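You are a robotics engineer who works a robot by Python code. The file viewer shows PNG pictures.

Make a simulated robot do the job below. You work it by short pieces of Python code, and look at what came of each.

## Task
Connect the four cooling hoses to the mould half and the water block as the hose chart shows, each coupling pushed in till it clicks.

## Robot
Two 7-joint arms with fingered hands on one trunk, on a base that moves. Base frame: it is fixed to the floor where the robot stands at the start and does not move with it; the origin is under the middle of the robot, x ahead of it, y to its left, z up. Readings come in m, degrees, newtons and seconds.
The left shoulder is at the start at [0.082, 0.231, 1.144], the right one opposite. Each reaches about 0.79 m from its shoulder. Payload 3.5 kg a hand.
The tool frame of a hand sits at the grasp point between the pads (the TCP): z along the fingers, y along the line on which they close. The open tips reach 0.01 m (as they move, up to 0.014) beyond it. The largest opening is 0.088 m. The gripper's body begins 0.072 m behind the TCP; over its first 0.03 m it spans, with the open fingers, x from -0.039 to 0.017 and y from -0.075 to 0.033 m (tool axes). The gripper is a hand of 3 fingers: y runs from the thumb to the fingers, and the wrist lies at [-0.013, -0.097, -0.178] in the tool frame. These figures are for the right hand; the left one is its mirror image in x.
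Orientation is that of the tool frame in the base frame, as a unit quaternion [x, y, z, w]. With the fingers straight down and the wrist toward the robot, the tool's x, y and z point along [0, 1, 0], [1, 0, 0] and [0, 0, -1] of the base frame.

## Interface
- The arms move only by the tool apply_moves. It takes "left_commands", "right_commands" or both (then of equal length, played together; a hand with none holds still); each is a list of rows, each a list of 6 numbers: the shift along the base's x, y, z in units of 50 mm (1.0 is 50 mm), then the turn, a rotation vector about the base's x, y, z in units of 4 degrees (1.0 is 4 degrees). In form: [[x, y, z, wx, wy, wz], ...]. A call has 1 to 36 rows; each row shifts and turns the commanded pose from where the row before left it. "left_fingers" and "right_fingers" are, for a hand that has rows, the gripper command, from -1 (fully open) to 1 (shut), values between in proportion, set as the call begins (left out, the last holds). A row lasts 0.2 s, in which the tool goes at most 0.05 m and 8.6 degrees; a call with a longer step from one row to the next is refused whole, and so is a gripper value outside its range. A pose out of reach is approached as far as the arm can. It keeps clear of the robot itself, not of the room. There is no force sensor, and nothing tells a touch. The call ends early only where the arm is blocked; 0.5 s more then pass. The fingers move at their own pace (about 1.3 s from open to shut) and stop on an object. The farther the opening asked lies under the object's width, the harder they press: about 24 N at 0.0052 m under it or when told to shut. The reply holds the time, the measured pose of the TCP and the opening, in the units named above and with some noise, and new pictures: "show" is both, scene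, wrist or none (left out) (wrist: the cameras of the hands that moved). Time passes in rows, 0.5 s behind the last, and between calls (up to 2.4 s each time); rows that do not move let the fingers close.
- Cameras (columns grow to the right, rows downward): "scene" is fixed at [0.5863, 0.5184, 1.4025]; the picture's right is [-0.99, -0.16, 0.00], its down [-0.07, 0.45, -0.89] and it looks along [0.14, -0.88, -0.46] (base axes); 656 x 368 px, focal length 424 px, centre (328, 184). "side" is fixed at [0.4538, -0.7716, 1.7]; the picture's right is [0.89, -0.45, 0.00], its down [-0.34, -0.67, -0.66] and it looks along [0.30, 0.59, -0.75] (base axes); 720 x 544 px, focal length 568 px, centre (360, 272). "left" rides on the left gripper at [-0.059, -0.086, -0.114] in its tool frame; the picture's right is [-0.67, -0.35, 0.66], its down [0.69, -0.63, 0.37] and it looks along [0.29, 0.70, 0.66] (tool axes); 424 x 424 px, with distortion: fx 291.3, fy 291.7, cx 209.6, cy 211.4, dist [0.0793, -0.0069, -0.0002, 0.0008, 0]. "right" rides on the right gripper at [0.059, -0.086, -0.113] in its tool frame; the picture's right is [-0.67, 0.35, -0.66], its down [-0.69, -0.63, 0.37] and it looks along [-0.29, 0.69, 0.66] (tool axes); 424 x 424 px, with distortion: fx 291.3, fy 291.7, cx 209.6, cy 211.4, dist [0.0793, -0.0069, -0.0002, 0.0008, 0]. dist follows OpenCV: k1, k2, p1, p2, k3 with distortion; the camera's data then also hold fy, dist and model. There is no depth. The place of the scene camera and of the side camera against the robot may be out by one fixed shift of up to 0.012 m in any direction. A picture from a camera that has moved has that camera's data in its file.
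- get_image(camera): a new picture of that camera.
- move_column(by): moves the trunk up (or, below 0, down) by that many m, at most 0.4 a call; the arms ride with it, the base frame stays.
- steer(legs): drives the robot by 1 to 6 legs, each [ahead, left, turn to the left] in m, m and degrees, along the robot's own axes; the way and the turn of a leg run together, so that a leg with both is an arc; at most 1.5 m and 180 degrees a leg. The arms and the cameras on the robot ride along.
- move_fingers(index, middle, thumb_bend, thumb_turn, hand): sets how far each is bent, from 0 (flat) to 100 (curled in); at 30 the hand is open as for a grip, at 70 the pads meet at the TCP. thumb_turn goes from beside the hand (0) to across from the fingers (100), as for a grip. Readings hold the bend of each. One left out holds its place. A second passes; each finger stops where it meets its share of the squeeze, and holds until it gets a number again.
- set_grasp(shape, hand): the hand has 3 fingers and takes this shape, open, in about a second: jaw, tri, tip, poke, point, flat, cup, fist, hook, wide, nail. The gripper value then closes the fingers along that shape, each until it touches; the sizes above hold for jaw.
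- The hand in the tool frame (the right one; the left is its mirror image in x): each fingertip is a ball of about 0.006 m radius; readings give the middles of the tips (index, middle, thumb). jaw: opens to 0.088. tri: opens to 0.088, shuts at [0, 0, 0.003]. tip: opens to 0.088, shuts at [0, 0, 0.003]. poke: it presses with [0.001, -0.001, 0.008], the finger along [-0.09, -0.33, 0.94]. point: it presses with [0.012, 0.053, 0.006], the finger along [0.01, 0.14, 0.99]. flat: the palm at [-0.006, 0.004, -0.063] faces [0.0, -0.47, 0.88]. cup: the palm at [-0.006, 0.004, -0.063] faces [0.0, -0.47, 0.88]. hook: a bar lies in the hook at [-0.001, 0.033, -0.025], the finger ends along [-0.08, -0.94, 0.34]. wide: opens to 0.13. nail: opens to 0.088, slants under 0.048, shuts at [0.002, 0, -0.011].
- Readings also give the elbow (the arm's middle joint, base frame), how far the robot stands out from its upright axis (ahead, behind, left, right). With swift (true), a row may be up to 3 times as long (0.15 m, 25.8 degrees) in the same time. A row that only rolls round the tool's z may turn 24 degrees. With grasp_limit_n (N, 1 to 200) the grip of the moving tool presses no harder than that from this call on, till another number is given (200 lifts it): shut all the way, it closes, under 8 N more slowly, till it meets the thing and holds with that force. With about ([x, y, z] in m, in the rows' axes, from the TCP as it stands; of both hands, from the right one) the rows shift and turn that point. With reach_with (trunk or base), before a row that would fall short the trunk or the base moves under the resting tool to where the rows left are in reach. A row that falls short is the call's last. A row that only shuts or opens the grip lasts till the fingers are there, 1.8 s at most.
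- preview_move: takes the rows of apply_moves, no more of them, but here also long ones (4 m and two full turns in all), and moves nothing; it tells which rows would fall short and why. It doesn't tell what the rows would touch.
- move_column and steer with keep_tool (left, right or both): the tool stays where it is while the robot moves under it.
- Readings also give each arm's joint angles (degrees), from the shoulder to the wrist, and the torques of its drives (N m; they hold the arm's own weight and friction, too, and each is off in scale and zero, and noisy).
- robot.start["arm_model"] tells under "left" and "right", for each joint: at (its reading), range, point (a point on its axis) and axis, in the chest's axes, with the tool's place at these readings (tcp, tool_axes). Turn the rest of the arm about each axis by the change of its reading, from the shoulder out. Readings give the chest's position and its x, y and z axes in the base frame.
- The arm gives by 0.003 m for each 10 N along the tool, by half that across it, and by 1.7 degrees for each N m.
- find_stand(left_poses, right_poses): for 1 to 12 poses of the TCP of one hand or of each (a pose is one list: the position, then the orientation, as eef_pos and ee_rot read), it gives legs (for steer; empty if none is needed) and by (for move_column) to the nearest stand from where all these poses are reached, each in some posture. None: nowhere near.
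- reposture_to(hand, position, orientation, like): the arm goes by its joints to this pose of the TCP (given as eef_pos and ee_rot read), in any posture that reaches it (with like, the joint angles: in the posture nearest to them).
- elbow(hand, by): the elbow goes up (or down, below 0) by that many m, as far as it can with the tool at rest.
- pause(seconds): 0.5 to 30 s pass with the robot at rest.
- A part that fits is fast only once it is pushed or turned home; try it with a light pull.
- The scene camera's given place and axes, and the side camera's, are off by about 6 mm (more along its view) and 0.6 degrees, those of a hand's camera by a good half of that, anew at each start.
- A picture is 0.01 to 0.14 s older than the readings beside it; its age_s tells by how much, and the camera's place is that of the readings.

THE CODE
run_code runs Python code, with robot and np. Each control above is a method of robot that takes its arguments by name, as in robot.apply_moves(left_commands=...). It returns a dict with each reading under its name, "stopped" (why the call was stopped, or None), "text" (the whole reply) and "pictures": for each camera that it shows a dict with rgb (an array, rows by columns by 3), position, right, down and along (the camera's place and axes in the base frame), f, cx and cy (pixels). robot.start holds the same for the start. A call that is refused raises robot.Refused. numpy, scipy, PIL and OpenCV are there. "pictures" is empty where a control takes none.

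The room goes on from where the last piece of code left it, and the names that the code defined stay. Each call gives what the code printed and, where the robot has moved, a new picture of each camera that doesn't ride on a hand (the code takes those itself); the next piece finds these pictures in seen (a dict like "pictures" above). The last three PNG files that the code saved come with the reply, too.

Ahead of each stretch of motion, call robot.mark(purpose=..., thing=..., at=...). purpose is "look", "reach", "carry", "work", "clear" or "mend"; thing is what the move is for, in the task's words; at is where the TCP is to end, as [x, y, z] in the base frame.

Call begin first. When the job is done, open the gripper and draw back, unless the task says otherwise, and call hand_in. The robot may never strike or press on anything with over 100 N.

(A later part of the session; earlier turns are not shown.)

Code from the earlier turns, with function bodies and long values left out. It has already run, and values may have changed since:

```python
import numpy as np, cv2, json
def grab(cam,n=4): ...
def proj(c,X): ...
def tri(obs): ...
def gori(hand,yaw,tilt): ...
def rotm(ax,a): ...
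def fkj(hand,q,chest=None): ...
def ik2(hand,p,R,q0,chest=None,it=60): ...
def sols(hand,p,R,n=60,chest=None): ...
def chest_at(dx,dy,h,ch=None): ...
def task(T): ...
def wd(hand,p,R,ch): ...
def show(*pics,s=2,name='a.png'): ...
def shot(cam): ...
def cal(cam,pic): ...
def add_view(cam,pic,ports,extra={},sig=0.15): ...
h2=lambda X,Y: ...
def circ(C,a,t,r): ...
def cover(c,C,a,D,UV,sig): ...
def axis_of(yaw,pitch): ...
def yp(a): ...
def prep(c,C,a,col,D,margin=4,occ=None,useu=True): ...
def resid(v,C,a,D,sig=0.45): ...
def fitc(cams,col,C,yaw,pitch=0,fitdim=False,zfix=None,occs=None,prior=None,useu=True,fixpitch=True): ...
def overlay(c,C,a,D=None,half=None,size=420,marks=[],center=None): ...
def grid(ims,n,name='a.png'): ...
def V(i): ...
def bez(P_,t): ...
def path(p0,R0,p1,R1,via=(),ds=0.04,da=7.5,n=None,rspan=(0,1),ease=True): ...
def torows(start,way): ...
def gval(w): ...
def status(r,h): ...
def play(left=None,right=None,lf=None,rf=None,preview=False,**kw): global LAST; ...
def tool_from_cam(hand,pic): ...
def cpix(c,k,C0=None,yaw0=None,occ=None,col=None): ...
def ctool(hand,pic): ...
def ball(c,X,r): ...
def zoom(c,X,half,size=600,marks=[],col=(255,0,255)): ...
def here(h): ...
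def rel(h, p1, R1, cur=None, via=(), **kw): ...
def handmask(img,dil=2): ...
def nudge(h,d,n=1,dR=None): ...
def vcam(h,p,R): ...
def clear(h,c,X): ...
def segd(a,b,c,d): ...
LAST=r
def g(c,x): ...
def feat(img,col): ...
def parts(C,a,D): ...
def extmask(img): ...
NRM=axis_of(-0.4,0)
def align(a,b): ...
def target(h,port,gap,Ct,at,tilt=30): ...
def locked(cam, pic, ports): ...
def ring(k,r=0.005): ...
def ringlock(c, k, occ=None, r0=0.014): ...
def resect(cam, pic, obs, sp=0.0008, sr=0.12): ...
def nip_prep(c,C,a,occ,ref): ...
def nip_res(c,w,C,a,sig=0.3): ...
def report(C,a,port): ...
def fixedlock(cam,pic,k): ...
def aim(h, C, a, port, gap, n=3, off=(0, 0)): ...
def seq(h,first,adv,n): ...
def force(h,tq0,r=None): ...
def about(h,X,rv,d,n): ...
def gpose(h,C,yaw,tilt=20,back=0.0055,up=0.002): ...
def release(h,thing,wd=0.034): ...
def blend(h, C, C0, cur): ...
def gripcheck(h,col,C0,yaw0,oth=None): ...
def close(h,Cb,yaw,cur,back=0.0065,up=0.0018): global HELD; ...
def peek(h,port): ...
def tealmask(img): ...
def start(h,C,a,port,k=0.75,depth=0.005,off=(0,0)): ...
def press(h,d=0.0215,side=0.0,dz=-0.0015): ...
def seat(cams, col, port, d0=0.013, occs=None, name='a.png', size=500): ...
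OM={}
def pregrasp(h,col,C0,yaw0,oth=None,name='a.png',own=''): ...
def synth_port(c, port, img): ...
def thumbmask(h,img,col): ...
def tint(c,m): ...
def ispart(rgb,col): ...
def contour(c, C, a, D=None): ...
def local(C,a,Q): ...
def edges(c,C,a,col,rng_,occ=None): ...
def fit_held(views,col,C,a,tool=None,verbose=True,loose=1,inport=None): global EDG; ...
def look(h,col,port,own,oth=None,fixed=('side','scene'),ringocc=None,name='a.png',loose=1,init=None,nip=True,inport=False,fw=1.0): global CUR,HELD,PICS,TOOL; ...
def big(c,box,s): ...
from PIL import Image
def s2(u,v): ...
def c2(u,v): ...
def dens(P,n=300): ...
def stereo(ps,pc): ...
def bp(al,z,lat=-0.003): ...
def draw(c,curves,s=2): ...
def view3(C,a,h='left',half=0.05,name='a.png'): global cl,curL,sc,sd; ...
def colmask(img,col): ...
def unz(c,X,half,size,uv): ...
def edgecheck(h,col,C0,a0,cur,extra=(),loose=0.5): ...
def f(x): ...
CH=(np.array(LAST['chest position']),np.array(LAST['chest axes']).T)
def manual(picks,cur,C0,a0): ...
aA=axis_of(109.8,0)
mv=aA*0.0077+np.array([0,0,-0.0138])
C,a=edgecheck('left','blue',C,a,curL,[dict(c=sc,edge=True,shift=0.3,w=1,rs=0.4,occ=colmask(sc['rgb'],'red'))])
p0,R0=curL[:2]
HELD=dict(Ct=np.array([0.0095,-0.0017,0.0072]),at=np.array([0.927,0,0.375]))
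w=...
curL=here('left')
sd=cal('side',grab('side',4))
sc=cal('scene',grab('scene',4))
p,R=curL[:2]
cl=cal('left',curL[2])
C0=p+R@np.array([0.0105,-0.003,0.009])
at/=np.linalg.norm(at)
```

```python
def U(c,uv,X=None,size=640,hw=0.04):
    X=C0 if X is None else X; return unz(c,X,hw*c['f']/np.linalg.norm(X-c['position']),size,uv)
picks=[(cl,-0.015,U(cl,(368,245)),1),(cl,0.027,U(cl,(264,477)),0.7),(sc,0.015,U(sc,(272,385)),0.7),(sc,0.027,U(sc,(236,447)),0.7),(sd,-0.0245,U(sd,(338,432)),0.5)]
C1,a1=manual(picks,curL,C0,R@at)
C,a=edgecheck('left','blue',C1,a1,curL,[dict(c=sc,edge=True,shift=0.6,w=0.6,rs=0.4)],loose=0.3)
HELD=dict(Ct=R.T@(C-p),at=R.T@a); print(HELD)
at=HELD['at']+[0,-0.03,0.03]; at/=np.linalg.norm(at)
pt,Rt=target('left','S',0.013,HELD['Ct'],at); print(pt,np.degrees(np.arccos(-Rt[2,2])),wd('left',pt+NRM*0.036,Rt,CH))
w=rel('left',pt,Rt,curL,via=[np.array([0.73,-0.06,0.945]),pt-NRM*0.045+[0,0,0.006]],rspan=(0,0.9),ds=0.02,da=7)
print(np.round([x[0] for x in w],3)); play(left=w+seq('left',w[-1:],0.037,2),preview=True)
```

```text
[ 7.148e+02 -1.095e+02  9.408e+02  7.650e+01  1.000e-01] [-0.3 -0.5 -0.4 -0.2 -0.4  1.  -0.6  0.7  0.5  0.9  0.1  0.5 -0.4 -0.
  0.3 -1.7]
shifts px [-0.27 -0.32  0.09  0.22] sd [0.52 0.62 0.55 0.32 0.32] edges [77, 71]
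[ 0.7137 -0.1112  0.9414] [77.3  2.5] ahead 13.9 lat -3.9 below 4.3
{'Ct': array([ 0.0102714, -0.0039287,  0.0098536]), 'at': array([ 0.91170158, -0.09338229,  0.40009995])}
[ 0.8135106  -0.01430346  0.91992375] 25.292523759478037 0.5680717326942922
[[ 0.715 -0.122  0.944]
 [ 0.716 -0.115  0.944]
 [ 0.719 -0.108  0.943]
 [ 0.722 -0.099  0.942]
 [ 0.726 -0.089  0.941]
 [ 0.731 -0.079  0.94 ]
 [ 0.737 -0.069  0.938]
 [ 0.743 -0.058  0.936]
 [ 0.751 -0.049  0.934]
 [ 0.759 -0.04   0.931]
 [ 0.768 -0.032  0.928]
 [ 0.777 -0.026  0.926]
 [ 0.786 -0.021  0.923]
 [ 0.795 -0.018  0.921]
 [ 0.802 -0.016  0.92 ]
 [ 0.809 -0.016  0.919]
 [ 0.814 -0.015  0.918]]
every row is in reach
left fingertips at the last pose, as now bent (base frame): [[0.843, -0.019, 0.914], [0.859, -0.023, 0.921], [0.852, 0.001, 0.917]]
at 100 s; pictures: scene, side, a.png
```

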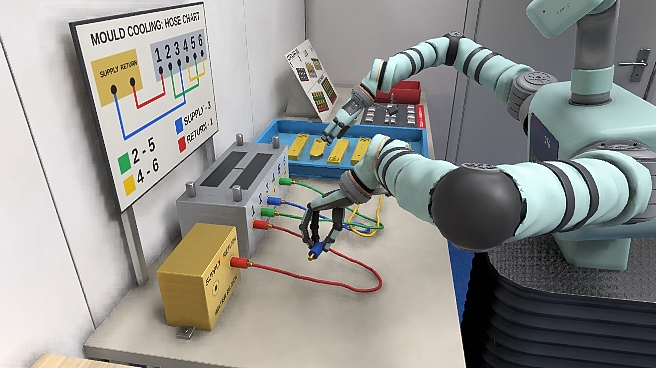

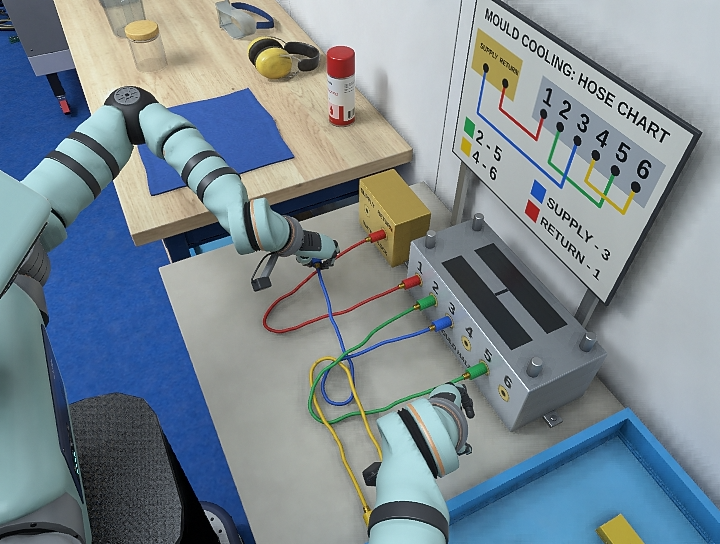

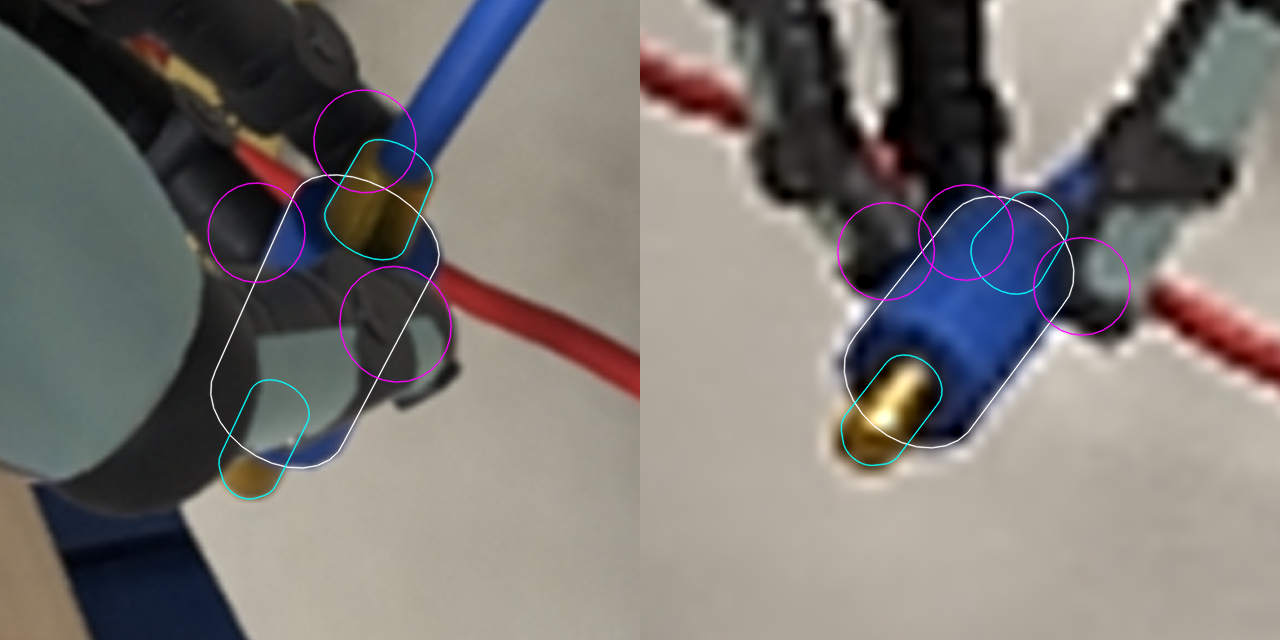

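```python
HELD['at']=at
robot.mark(purpose='carry',thing='blue hose coupling to SUPPLY',at=[float(v) for v in pt])
play(left=w); TQ0=np.array(LAST['left_joint torques']); peek('left','S')
sd=cal('side',grab('side',3)); Image.fromarray(big(sd,(280,230,460,450),5)).save('c.png')
```

```text
left t 104.0 pos [ 0.8111 -0.0131  0.9199] err mm [-2.5  2.3  1.8] deg [-0.11  0.22  0.03] w 0.0002 stop None
   q [75.3, 67.4, -64.6, 64.9, 150.0, -73.3, -83.2] tq [17.66, 5.84, 2.35, -0.79, 0.19, 0.12, 0.02] elbow [0.4725, 0.134, 1.1119] tips [[-0.005, -0.0019, 0.0024], [0.01, 0.0008, 0.0027], [0.002, 0.0014, -0.0003]]
at 104 s; pictures: scene, side, b.png, a.png, c.png
```

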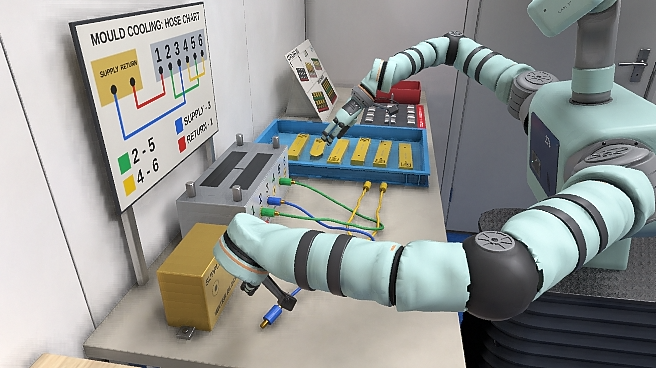

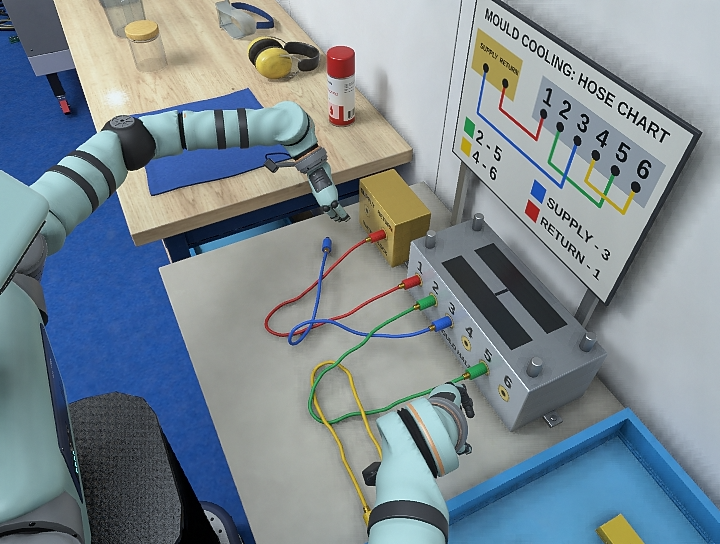

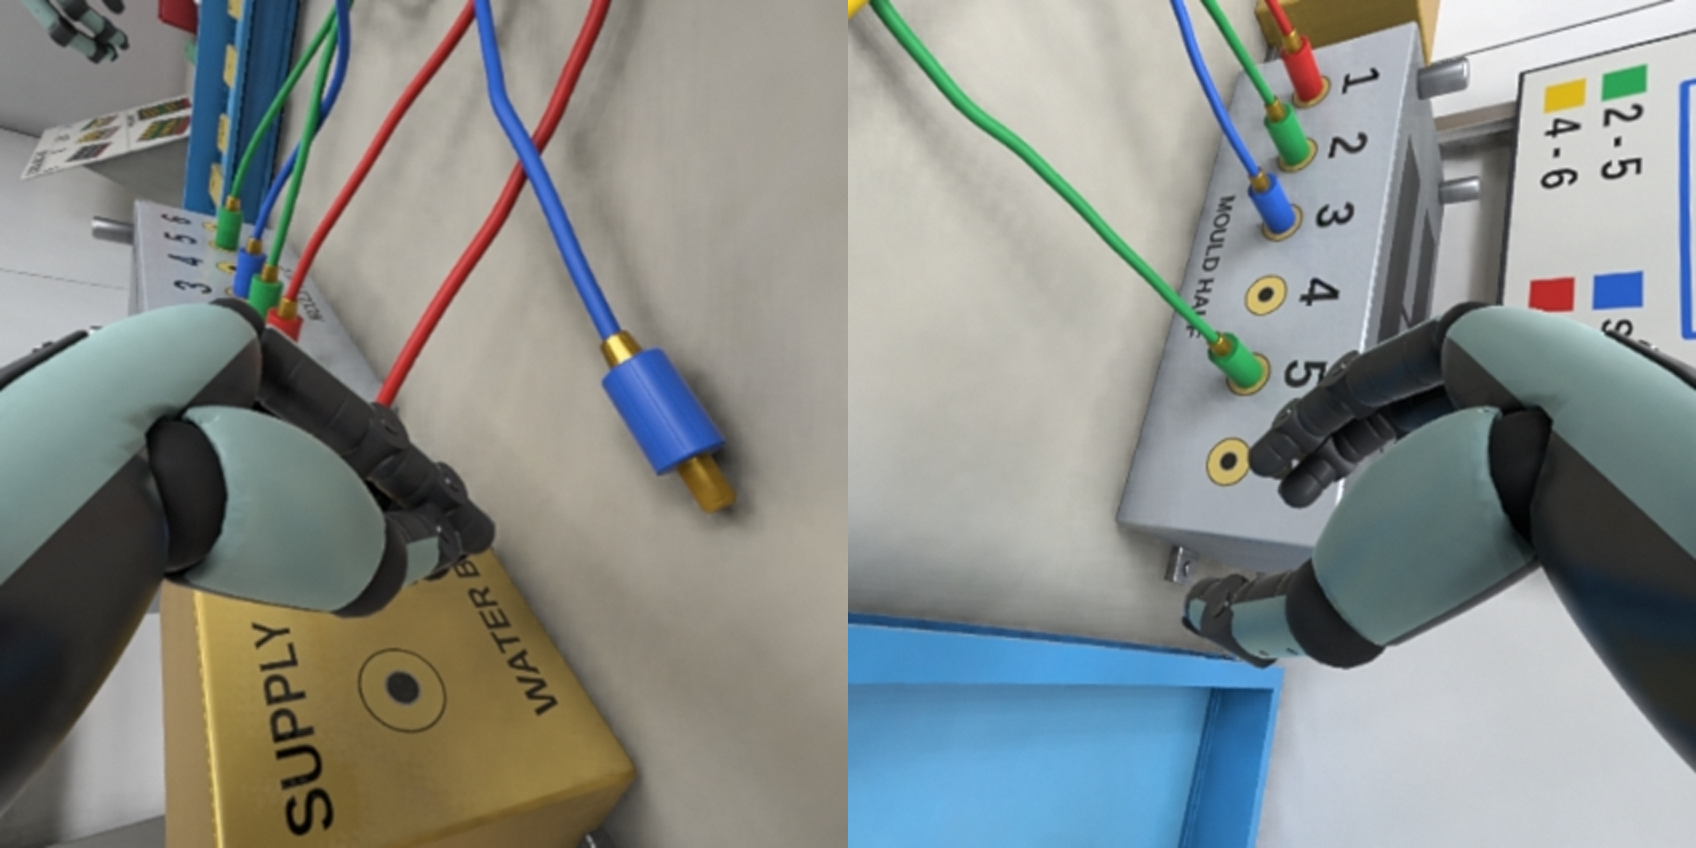

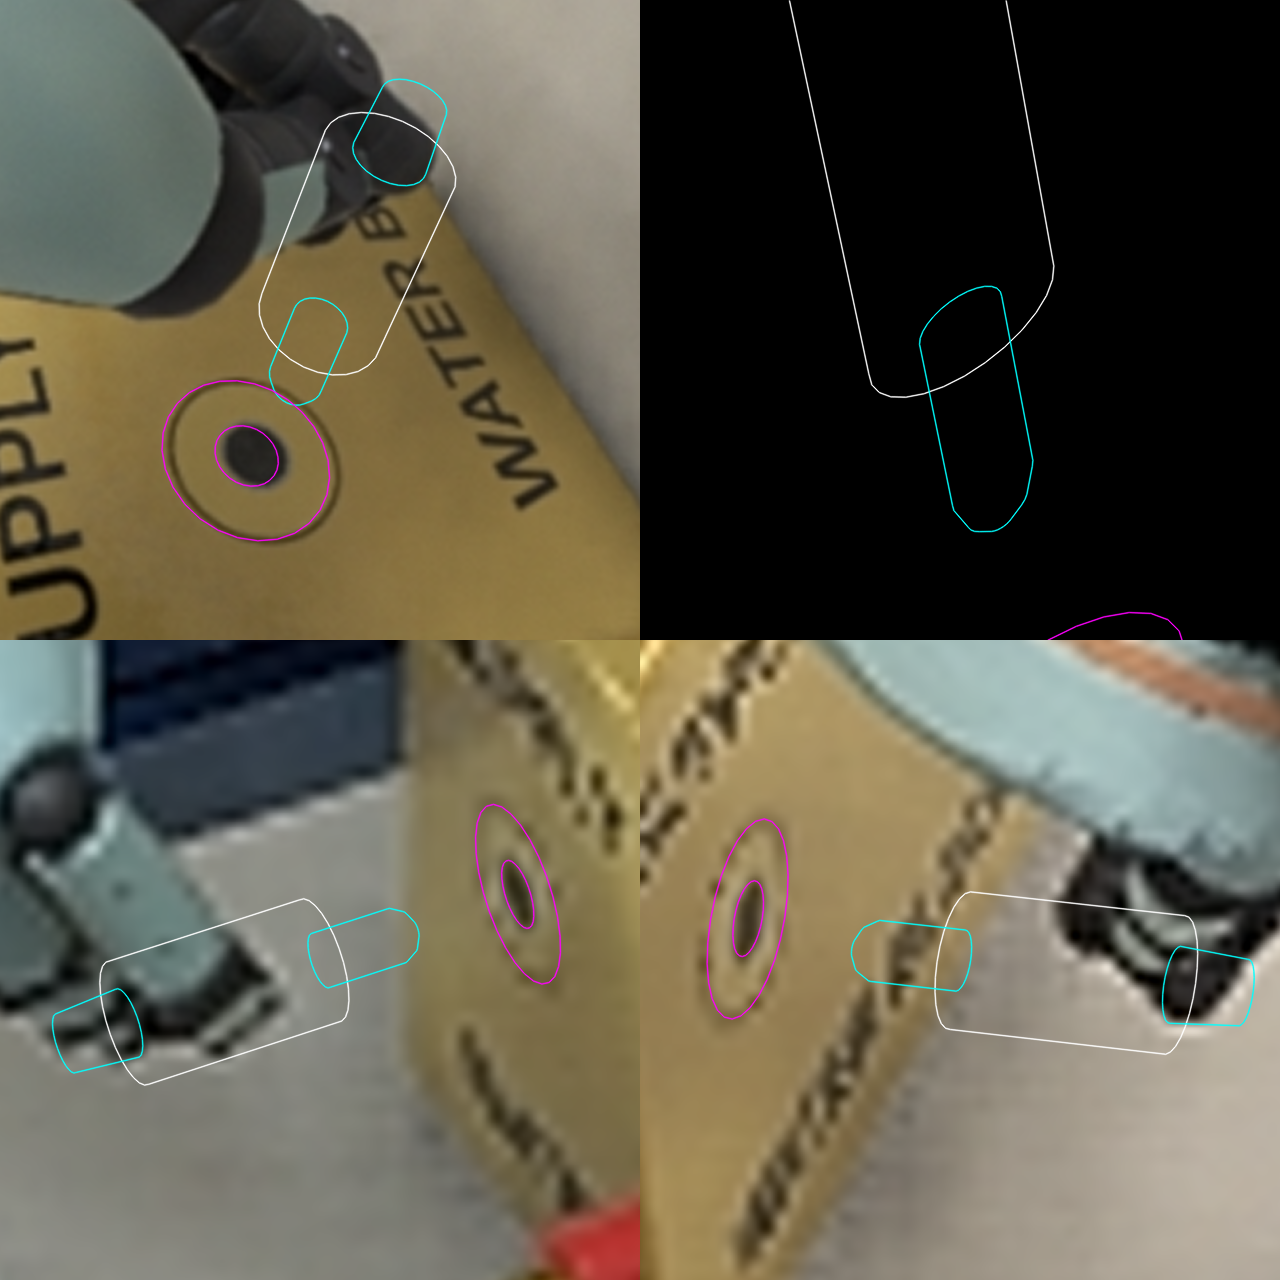

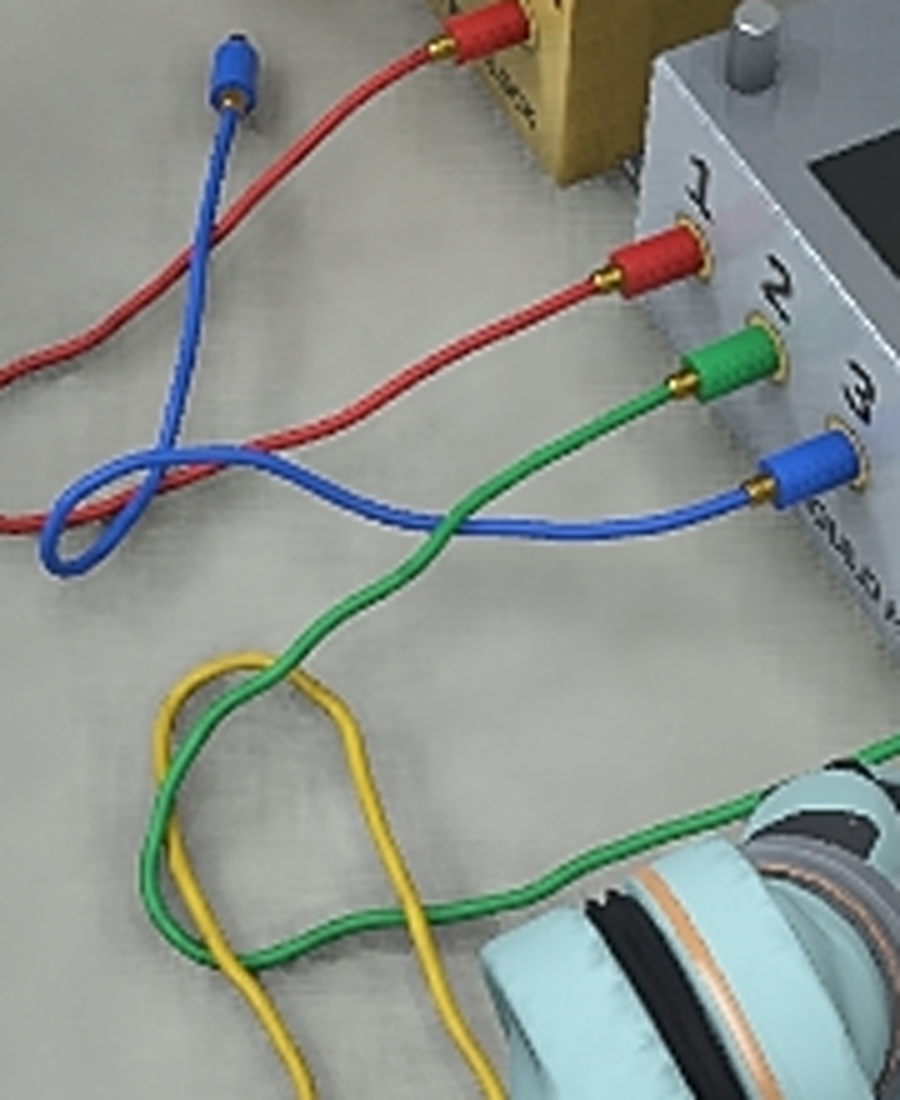

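```python
curL=here('left'); cl=cal('left',curL[2]); sd=cal('side',grab('side',4)); sc=cal('scene',grab('scene',4))
A0,r=tri([(sd,np.array([327,245.])),(sc,np.array([273,315.])),(cl,np.array([331.5,205.]))]); print(A0,r)
Ca,aa,_=fitc([sd,sc,cl],'blue',A0,62,pitch=-12,occs=[None,extmask(sc['rgb']),OM['left']],fixpitch=False); print(Ca,yp(aa))
Ca,aa,cc=fit_held([dict(c=cl,edge=True,shift=1.0,w=1),dict(c=sc,edge=True,shift=0.3,w=1,rs=0.4),dict(c=sd,edge=True,shift=0.3,w=1,rs=0.4)],'blue',Ca,aa,loose=1); print(Ca,yp(aa))
grid([overlay(c,Ca,aa,size=600) for c in cc],3)
print([ (proj(sd,X)[0]).round() for X in [Ca]])
```

```text
[ 0.77476137 -0.01885952  0.86153753] [array([-0.9,  0.5]), array([-0.7, -0.1]), array([-1.7,  0.9])]
[ 0.77439223 -0.01940873  0.86185896] (np.float64(59.201311822736436), np.float64(-18.28989259250735))
shifts px [-0.03  1.22 -0.57 -0.31  0.91  0.15] sd [0.59 0.41 0.53 0.44 0.67] edges [218, 109, 48]
[ 0.77357549 -0.01847326  0.86299046] (np.float64(62.36579263237611), np.float64(-13.380086671285937))
[array([325., 245.])]
at 104 s; pictures: a.png
```

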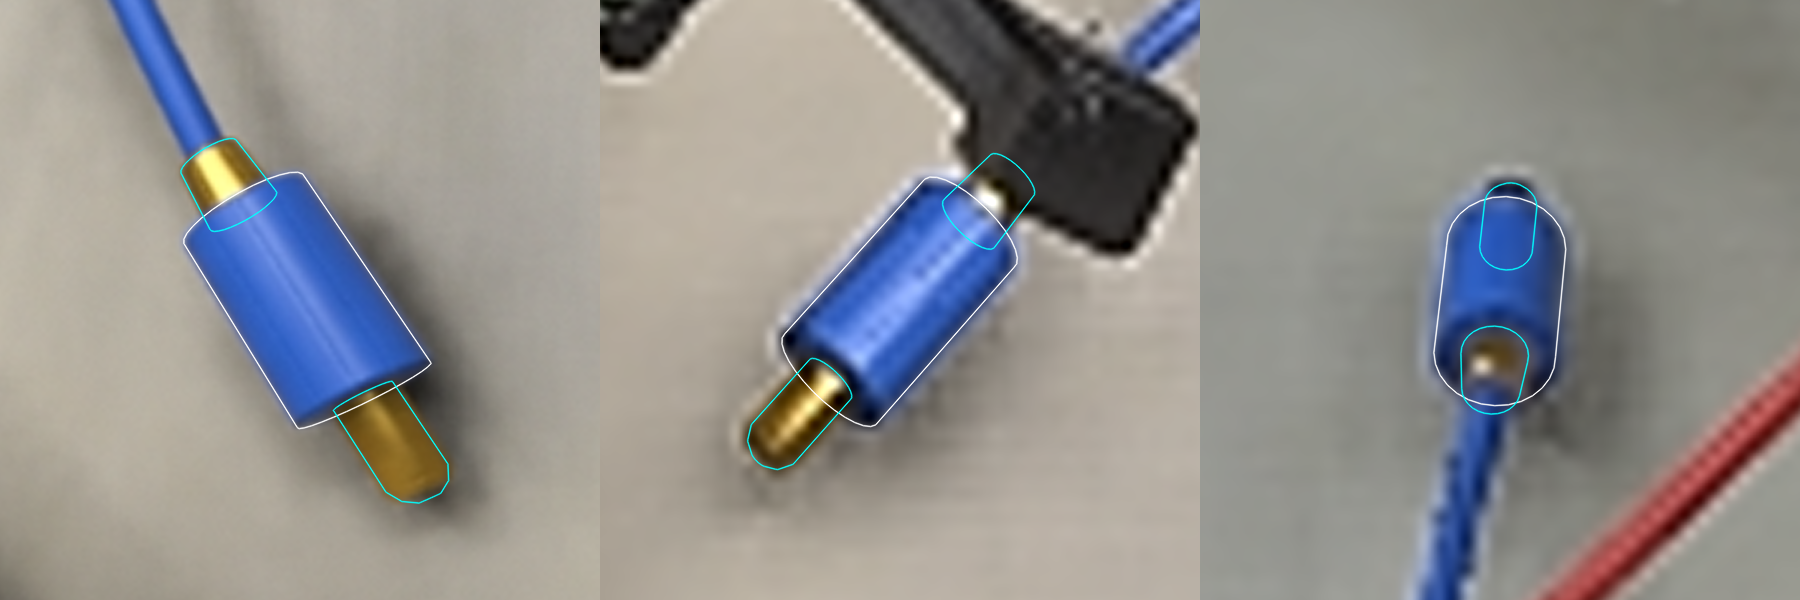

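```python
CA,aA=Ca.copy(),aa.copy(); yA,pA=yp(aA); Rg=gori('left',yA,28+pA)
nA=np.cross(np.cross(aA,[0,0,1.]),aA); nA/=np.linalg.norm(nA)
pg=CA-0.0113*aA-0.0005*nA+0.0012*Rg[:,1]; pre=pg-Rg[:,2]*0.020
p0,R0=curL[:2]
w=rel('left',pre,Rg,curL,via=[np.array([0.775,-0.03,0.925])],rspan=(0,0.85),da=8.2); print(len(w),np.round([x[0] for x in w],3))
r=play(left=w+[(w[-1][0]+pg-pre,w[-1][1])],preview=True)
if 'every row is in reach' in r['text']:
    robot.mark(purpose='mend',thing='blue hose coupling that slipped from the fingers: grip it anew',at=[float(v) for v in pg])
    play(left=w,lf=gval(0.032))
    def sucheck(h,col,C,a,cur,cams=('scene','side'),loose=0.5):
        ex=[dict(c=cal(k,grab(k,3)),edge=True,shift=0.3,w=1,rs=0.4) for k in cams]
        C,a=edgecheck(h,col,C,a,cur,ex,loose); n=np.cross(np.cross(a,[0,0,1.]),a); n/=np.linalg.norm(n); p,R=cur[:2]; e=np.cross(a,n)
        for nm,t in zip(['tcp','index','middle','thumb'],[[0,0,0]]+list(LAST[h+'_fingertips'])):
            d=p+R@np.array(t)-C; print('  %s s %.1f right %.1f u %.1f'%(nm,d@a*1e3,d@e*1e3,d@n*1e3))
        return C,a,n
    curL=here('left'); C,a,n=sucheck('left','blue',CA,aA,curL,cams=('scene',))
```

```text
14 [[ 0.811 -0.016  0.918]
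 [ 0.808 -0.018  0.919]
 [ 0.804 -0.02   0.919]
 [ 0.799 -0.022  0.919]
 [ 0.794 -0.024  0.918]
 [ 0.789 -0.027  0.916]
 [ 0.784 -0.029  0.913]
 [ 0.78  -0.031  0.909]
 [ 0.777 -0.033  0.904]
 [ 0.774 -0.034  0.899]
 [ 0.772 -0.035  0.894]
 [ 0.771 -0.035  0.89 ]
 [ 0.77  -0.036  0.887]
 [ 0.77  -0.036  0.884]]
every row is in reach
left fingertips at the last pose, as now bent (base frame): [[0.767, -0.032, 0.863], [0.776, -0.021, 0.866], [0.773, -0.028, 0.867]]
left t 107.2 pos [ 0.7679 -0.0334  0.8853] err mm [-1.9  2.4  1.2] deg [-0.15  0.35  0.03] w 0.0326 stop None
   q [85.9, 76.2, -87.6, 102.6, 72.6, -48.7, 44.2] tq [16.35, 4.55, 2.91, -1.38, -0.23, 0.2, 0.15] elbow [0.4525, 0.1477, 1.1574] tips [[-0.0054, 0.0223, 0.003], [0.0089, 0.0222, 0.0031], [0.0004, -0.0234, 0.0023]]
shifts px [ 0.08  0.33  0.09 -0.08] sd [0.45 0.54 0.62 0.91 1.06] edges [83, 102]
[ 0.7755 -0.019   0.862 ] [68.3 -5. ] ahead 16.2 lat -0.9 below 22.6
  tcp s -18.1 right -0.7 u 21.1
  index s -24.5 right 21.0 u 16.1
  middle s -11.1 right 22.3 u 20.8
  thumb s -14.5 right -23.9 u 19.4
at 107 s; pictures: scene, side, a.png
```

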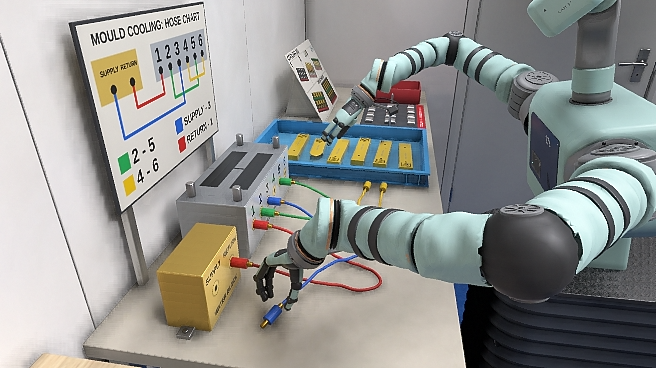

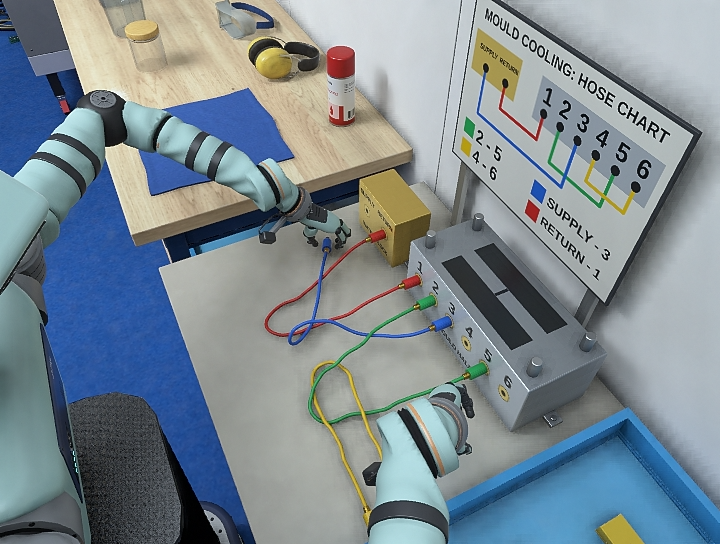

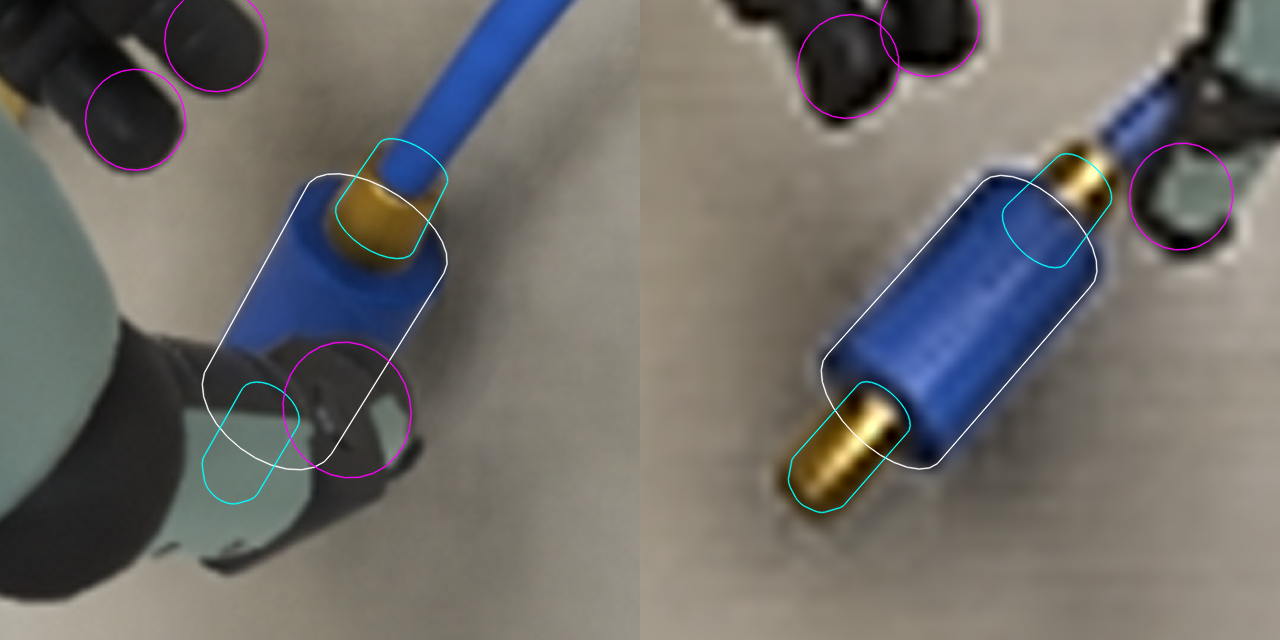

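```python
p,R=curL[:2]; cl=cal('left',curL[2]); sd=cal('side',grab('side',4)); sc=cal('scene',grab('scene',4))
C0=C.copy()
picks=[(cl,-0.015,U(cl,(368,238))+[0.08,0.33],1),(sc,0,proj(sc,CA)[0],1),(sd,0,proj(sd,CA)[0],1),(sc,0.027,proj(sc,CA+0.027*aA)[0],1),(sd,-0.0245,proj(sd,CA-0.0245*aA)[0],1),(sd,0.027,proj(sd,CA+0.027*aA)[0],1)]
C1,a1=manual(picks,curL,CA,aA)
C,a,n=sucheck('left','blue',C1,a1,curL,cams=('scene','side'),loose=0.25)
```

```text
[774.  -19.1 862.9  63.1 -13.5] [-0.   0.2 -0.2 -0.2  0.3  0.2 -0.  -0.1  0.5  0.1  0.2  0.2  0.1 -0.2
 -0.   0.1 -0.  -0.5]
shifts px [ 0.34 -0.13  0.09 -0.04 -0.05 -0.14] sd [0.38 0.42 0.5  0.93 1.08] edges [85, 105, 42]
[ 0.7755 -0.0194  0.8618] [66.1 -7.6] ahead 15.8 lat -0.7 below 22.7
  tcp s -18.7 right -0.3 u 20.4
  index s -24.0 right 21.7 u 15.3
  middle s -10.8 right 22.5 u 20.6
  thumb s -15.9 right -23.6 u 18.8
at 107 s; pictures: a.png
```

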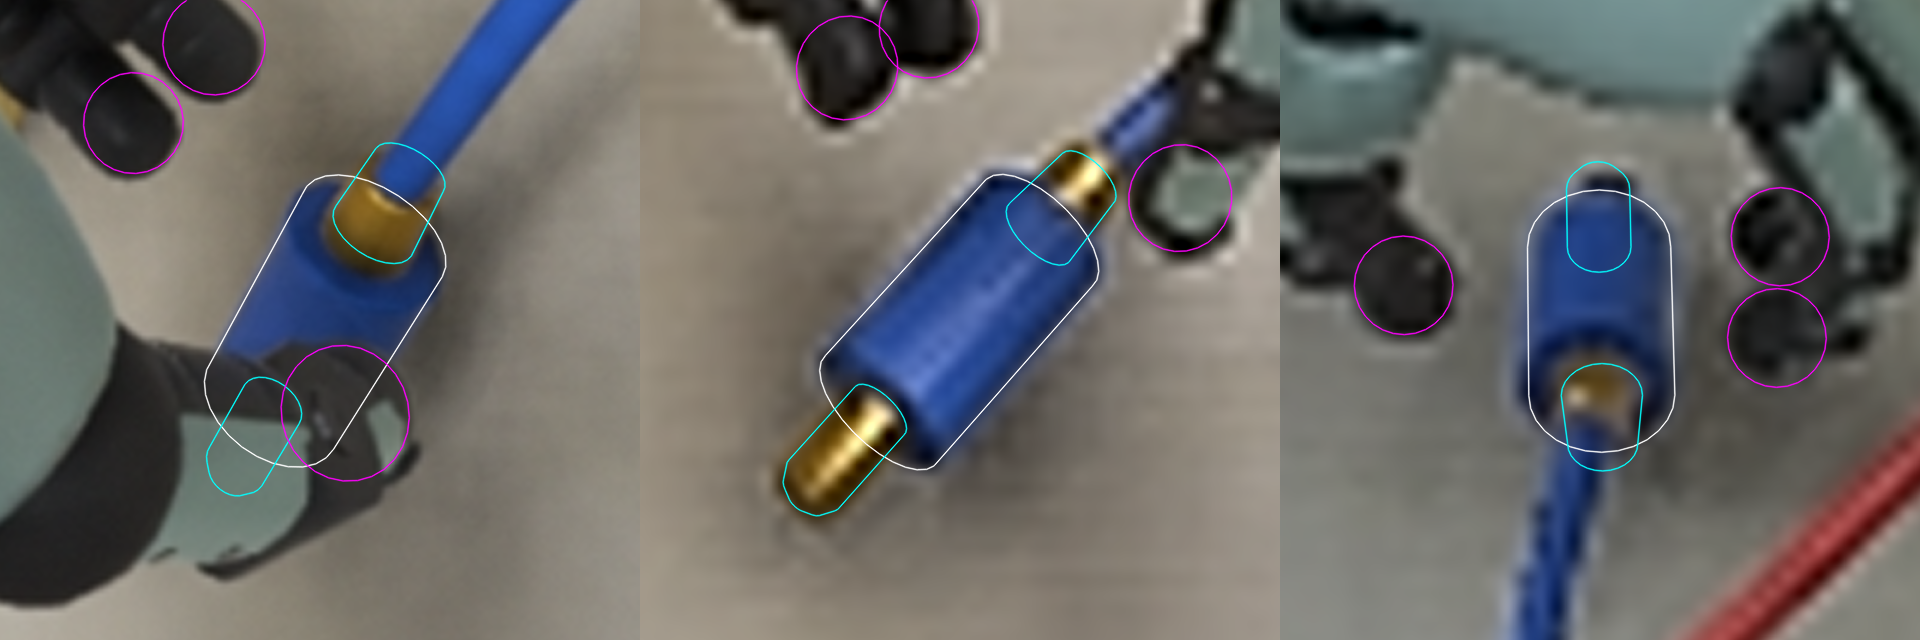

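```python
CA,aA=(C1+CA)/2,axis_of(62.8,-13.5); nA=np.cross(np.cross(aA,[0,0,1.]),aA); nA/=np.linalg.norm(nA)
pg=CA-0.0110*aA-0.0008*nA+0.0010*R[:,1]; pm=(p+np.array(LAST['left_eef_pos']))/2; print(pg-pm)
robot.mark(purpose='mend',thing='blue hose coupling: grip it anew',at=[float(v) for v in pg])
play(left=nudge('left',pg-pm,2))
curL=view3(CA,aA,half=0.04)
def tips(h,C,a,cur):
    n=np.cross(np.cross(a,[0,0,1.]),a); n/=np.linalg.norm(n); p,R=cur[:2]; e=np.cross(a,n)
    for nm,t in zip(['tcp','index','middle','thumb'],[[0,0,0]]+list(LAST[h+'_fingertips'])):
        d=p+R@np.array(t)-C; print('  %s s %.1f right %.1f u %.1f'%(nm,d@a*1e3,d@e*1e3,d@n*1e3))
tips('left',CA,aA,curL)
```

```text
[ 0.00132141  0.00468811 -0.02020508]
left t 108.0 pos [ 0.772  -0.0302  0.863 ] err mm [ 0.9  0.9 -0.9] deg [-0.15  0.35  0.03] w 0.0326 stop None
   q [83.3, 74.8, -87.6, 100.7, 69.6, -46.3, 44.1] tq [15.71, 5.4, 2.88, -0.82, -0.31, 0.13, 0.16] elbow [0.4544, 0.1486, 1.1497] tips [[-0.0054, 0.0223, 0.003], [0.0089, 0.0222, 0.0031], [0.0004, -0.0234, 0.0023]]
[ 0.7713 -0.0296  0.8641]
  tcp s -10.7 right 2.8 u -1.4
  index s -14.3 right 25.0 u -6.8
  middle s -1.6 right 25.0 u -0.1
  thumb s -9.1 right -20.6 u -3.1
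at 108 s; pictures: scene, side, a.png
```

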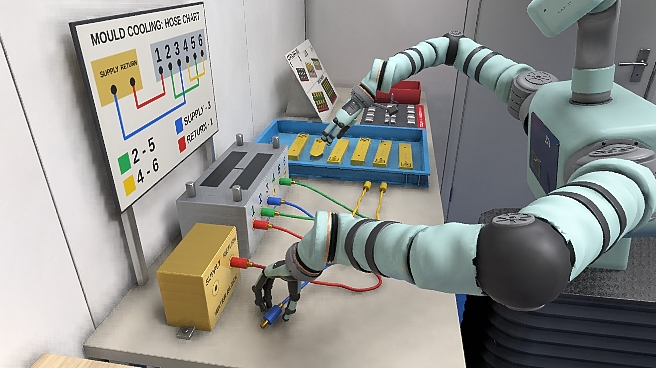

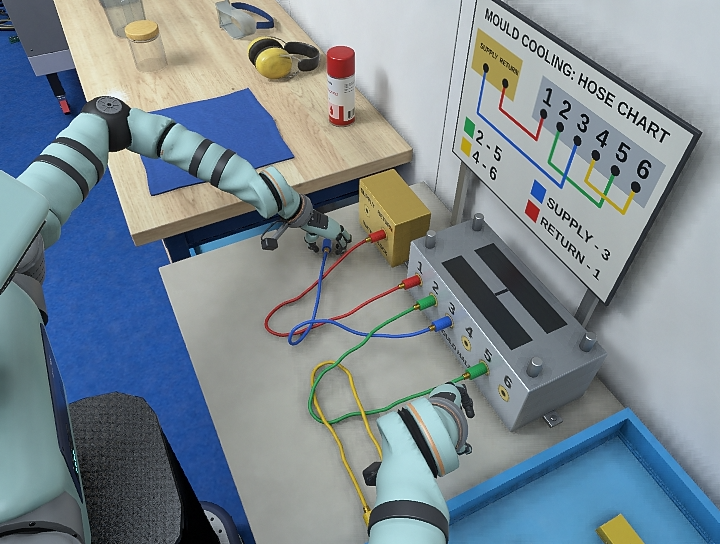

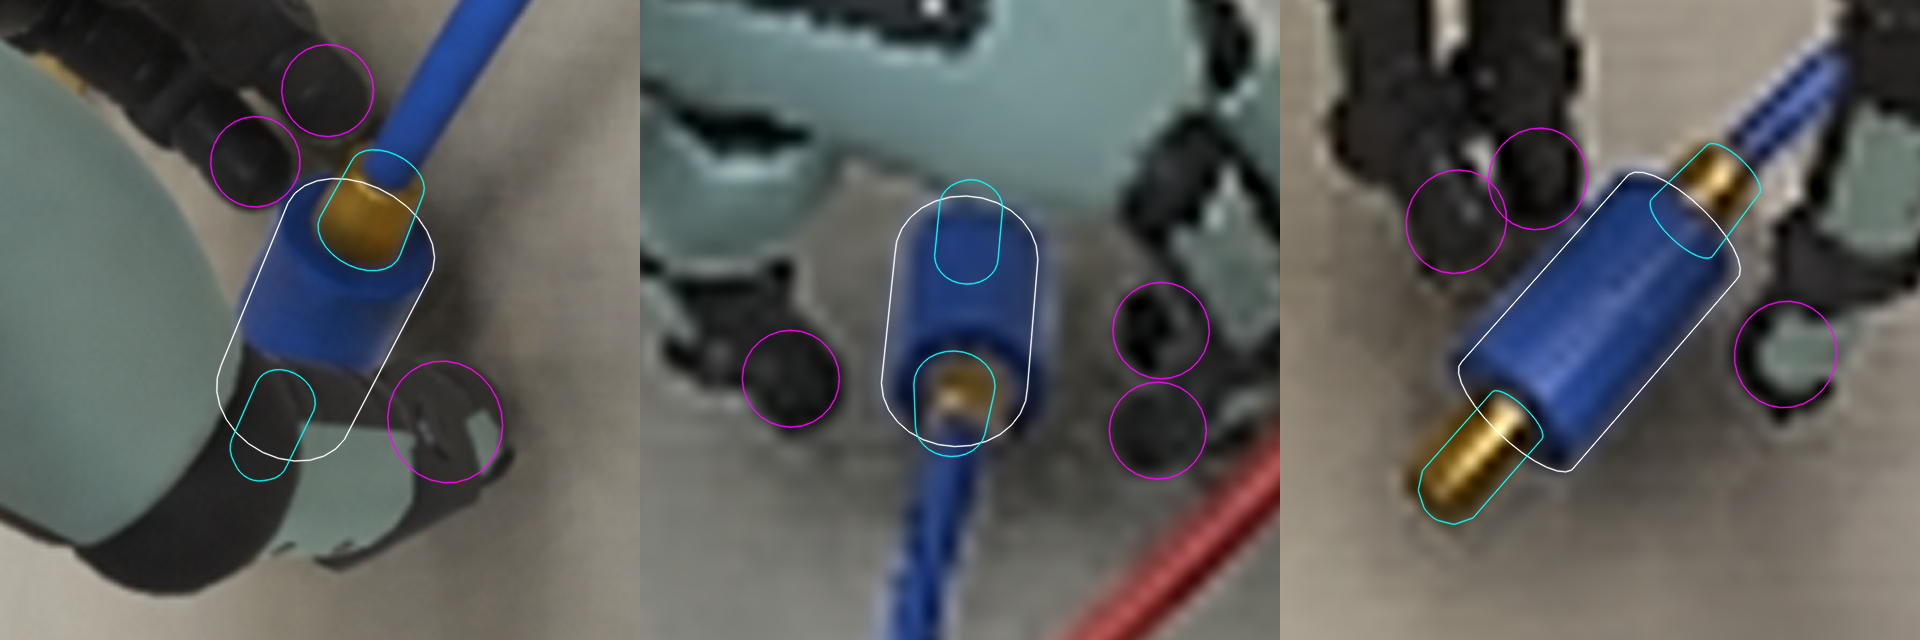

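```python
w=nudge('left',np.array([0,0,0.0003])); play(left=w+w+w,lf=1.0)
C0=CA+R[:,1]*0.0003; curL=view3(C0,aA,half=0.04); tips('left',C0,aA,curL)
```

```text
left t 109.4 pos [ 0.7707 -0.0294  0.8652] err mm [-0.4  1.7  1. ] deg [-0.15  0.35  0.03] w 0.0151 stop None
   q [83.3, 75.0, -87.6, 100.9, 69.6, -46.5, 44.3] tq [16.05, 5.03, 3.19, -1.12, -0.33, 0.16, 0.19] elbow [0.4557, 0.1478, 1.1508] tips [[-0.0038, 0.0092, 0.0032], [0.0091, 0.0113, 0.0027], [0.0006, -0.0146, 0.0024]]
[ 0.7708 -0.0305  0.8655]
  tcp s -12.0 right 2.4 u -0.3
  index s -14.0 right 11.5 u -4.9
  middle s -2.8 right 13.8 u 1.6
  thumb s -10.2 right -12.2 u -2.0
at 110 s; pictures: scene, side, a.png
```

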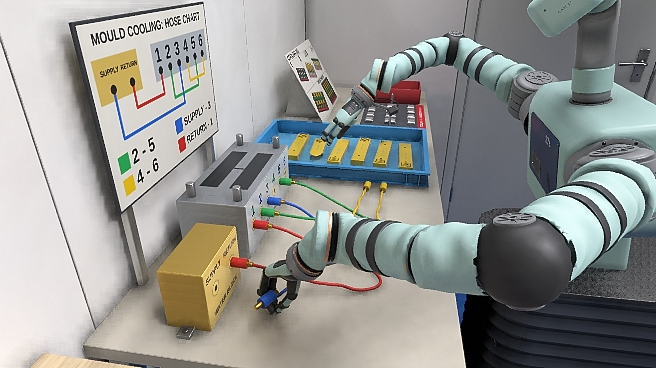

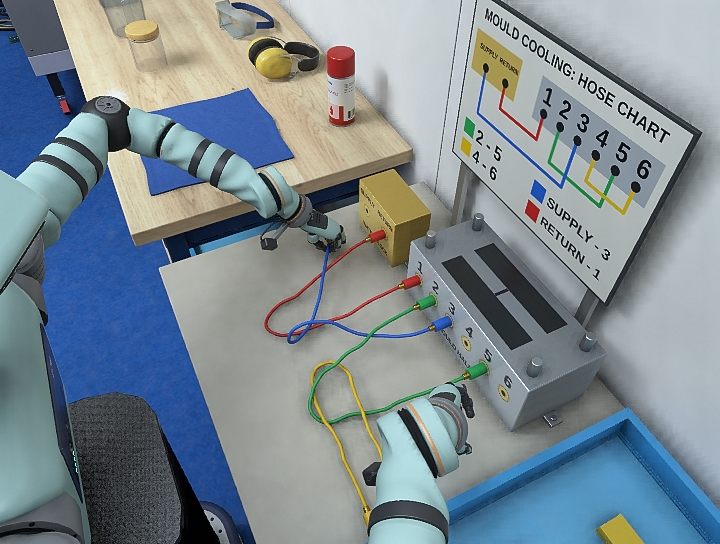

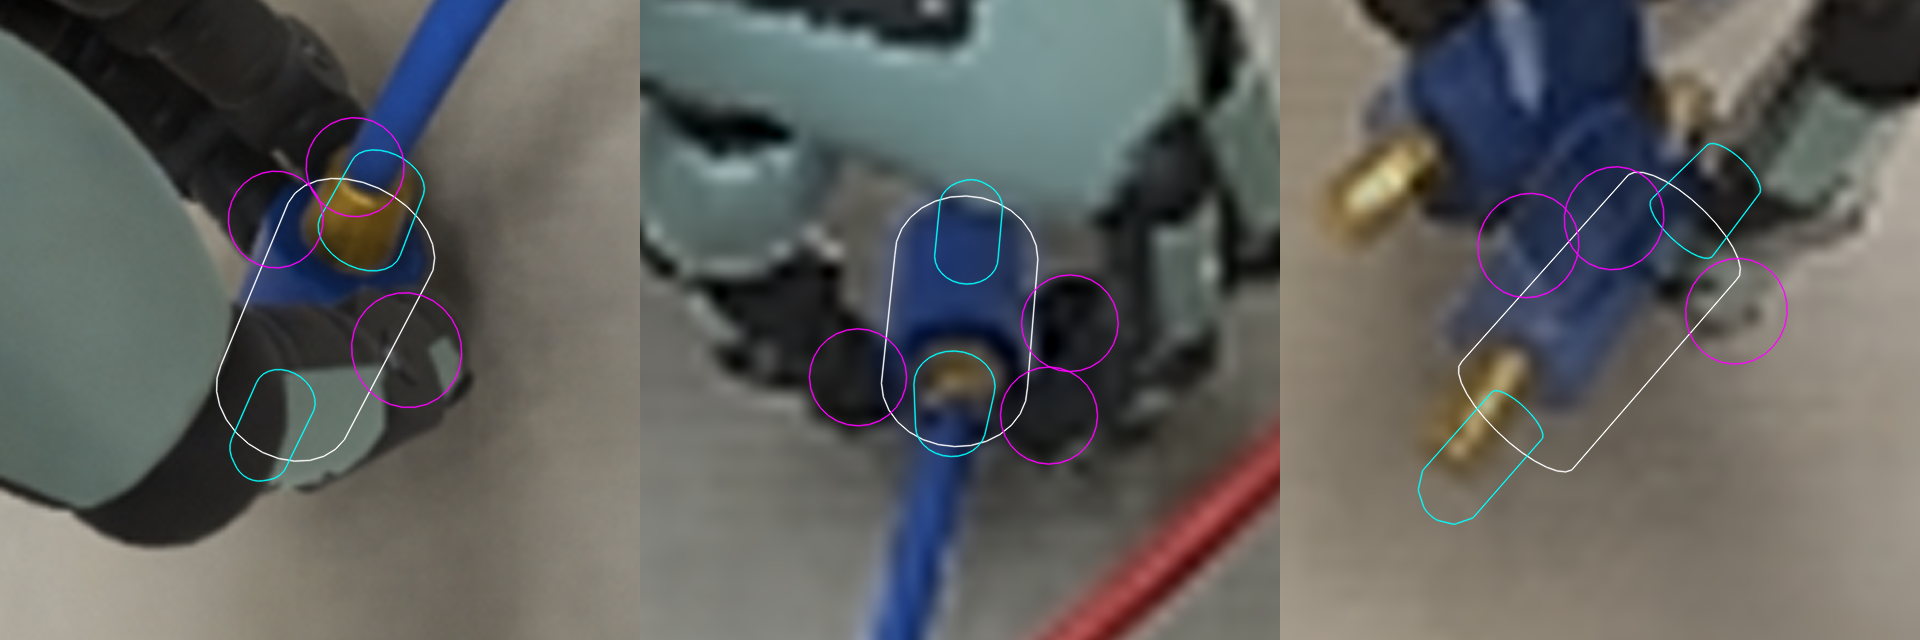

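```python
curL=view3(C0+[0,0,0.01],aA,half=0.05); show(curL[2],name='b.png')
grid([zoom(c,C0+[0,0,0.012],0.05*c['f']/np.linalg.norm(C0-c['position']),640) for c in(cl,sd,sc)],3,'c.png')
```

```text
[ 0.7707 -0.0306  0.8655]
at 110 s; pictures: a.png, b.png, c.png
```

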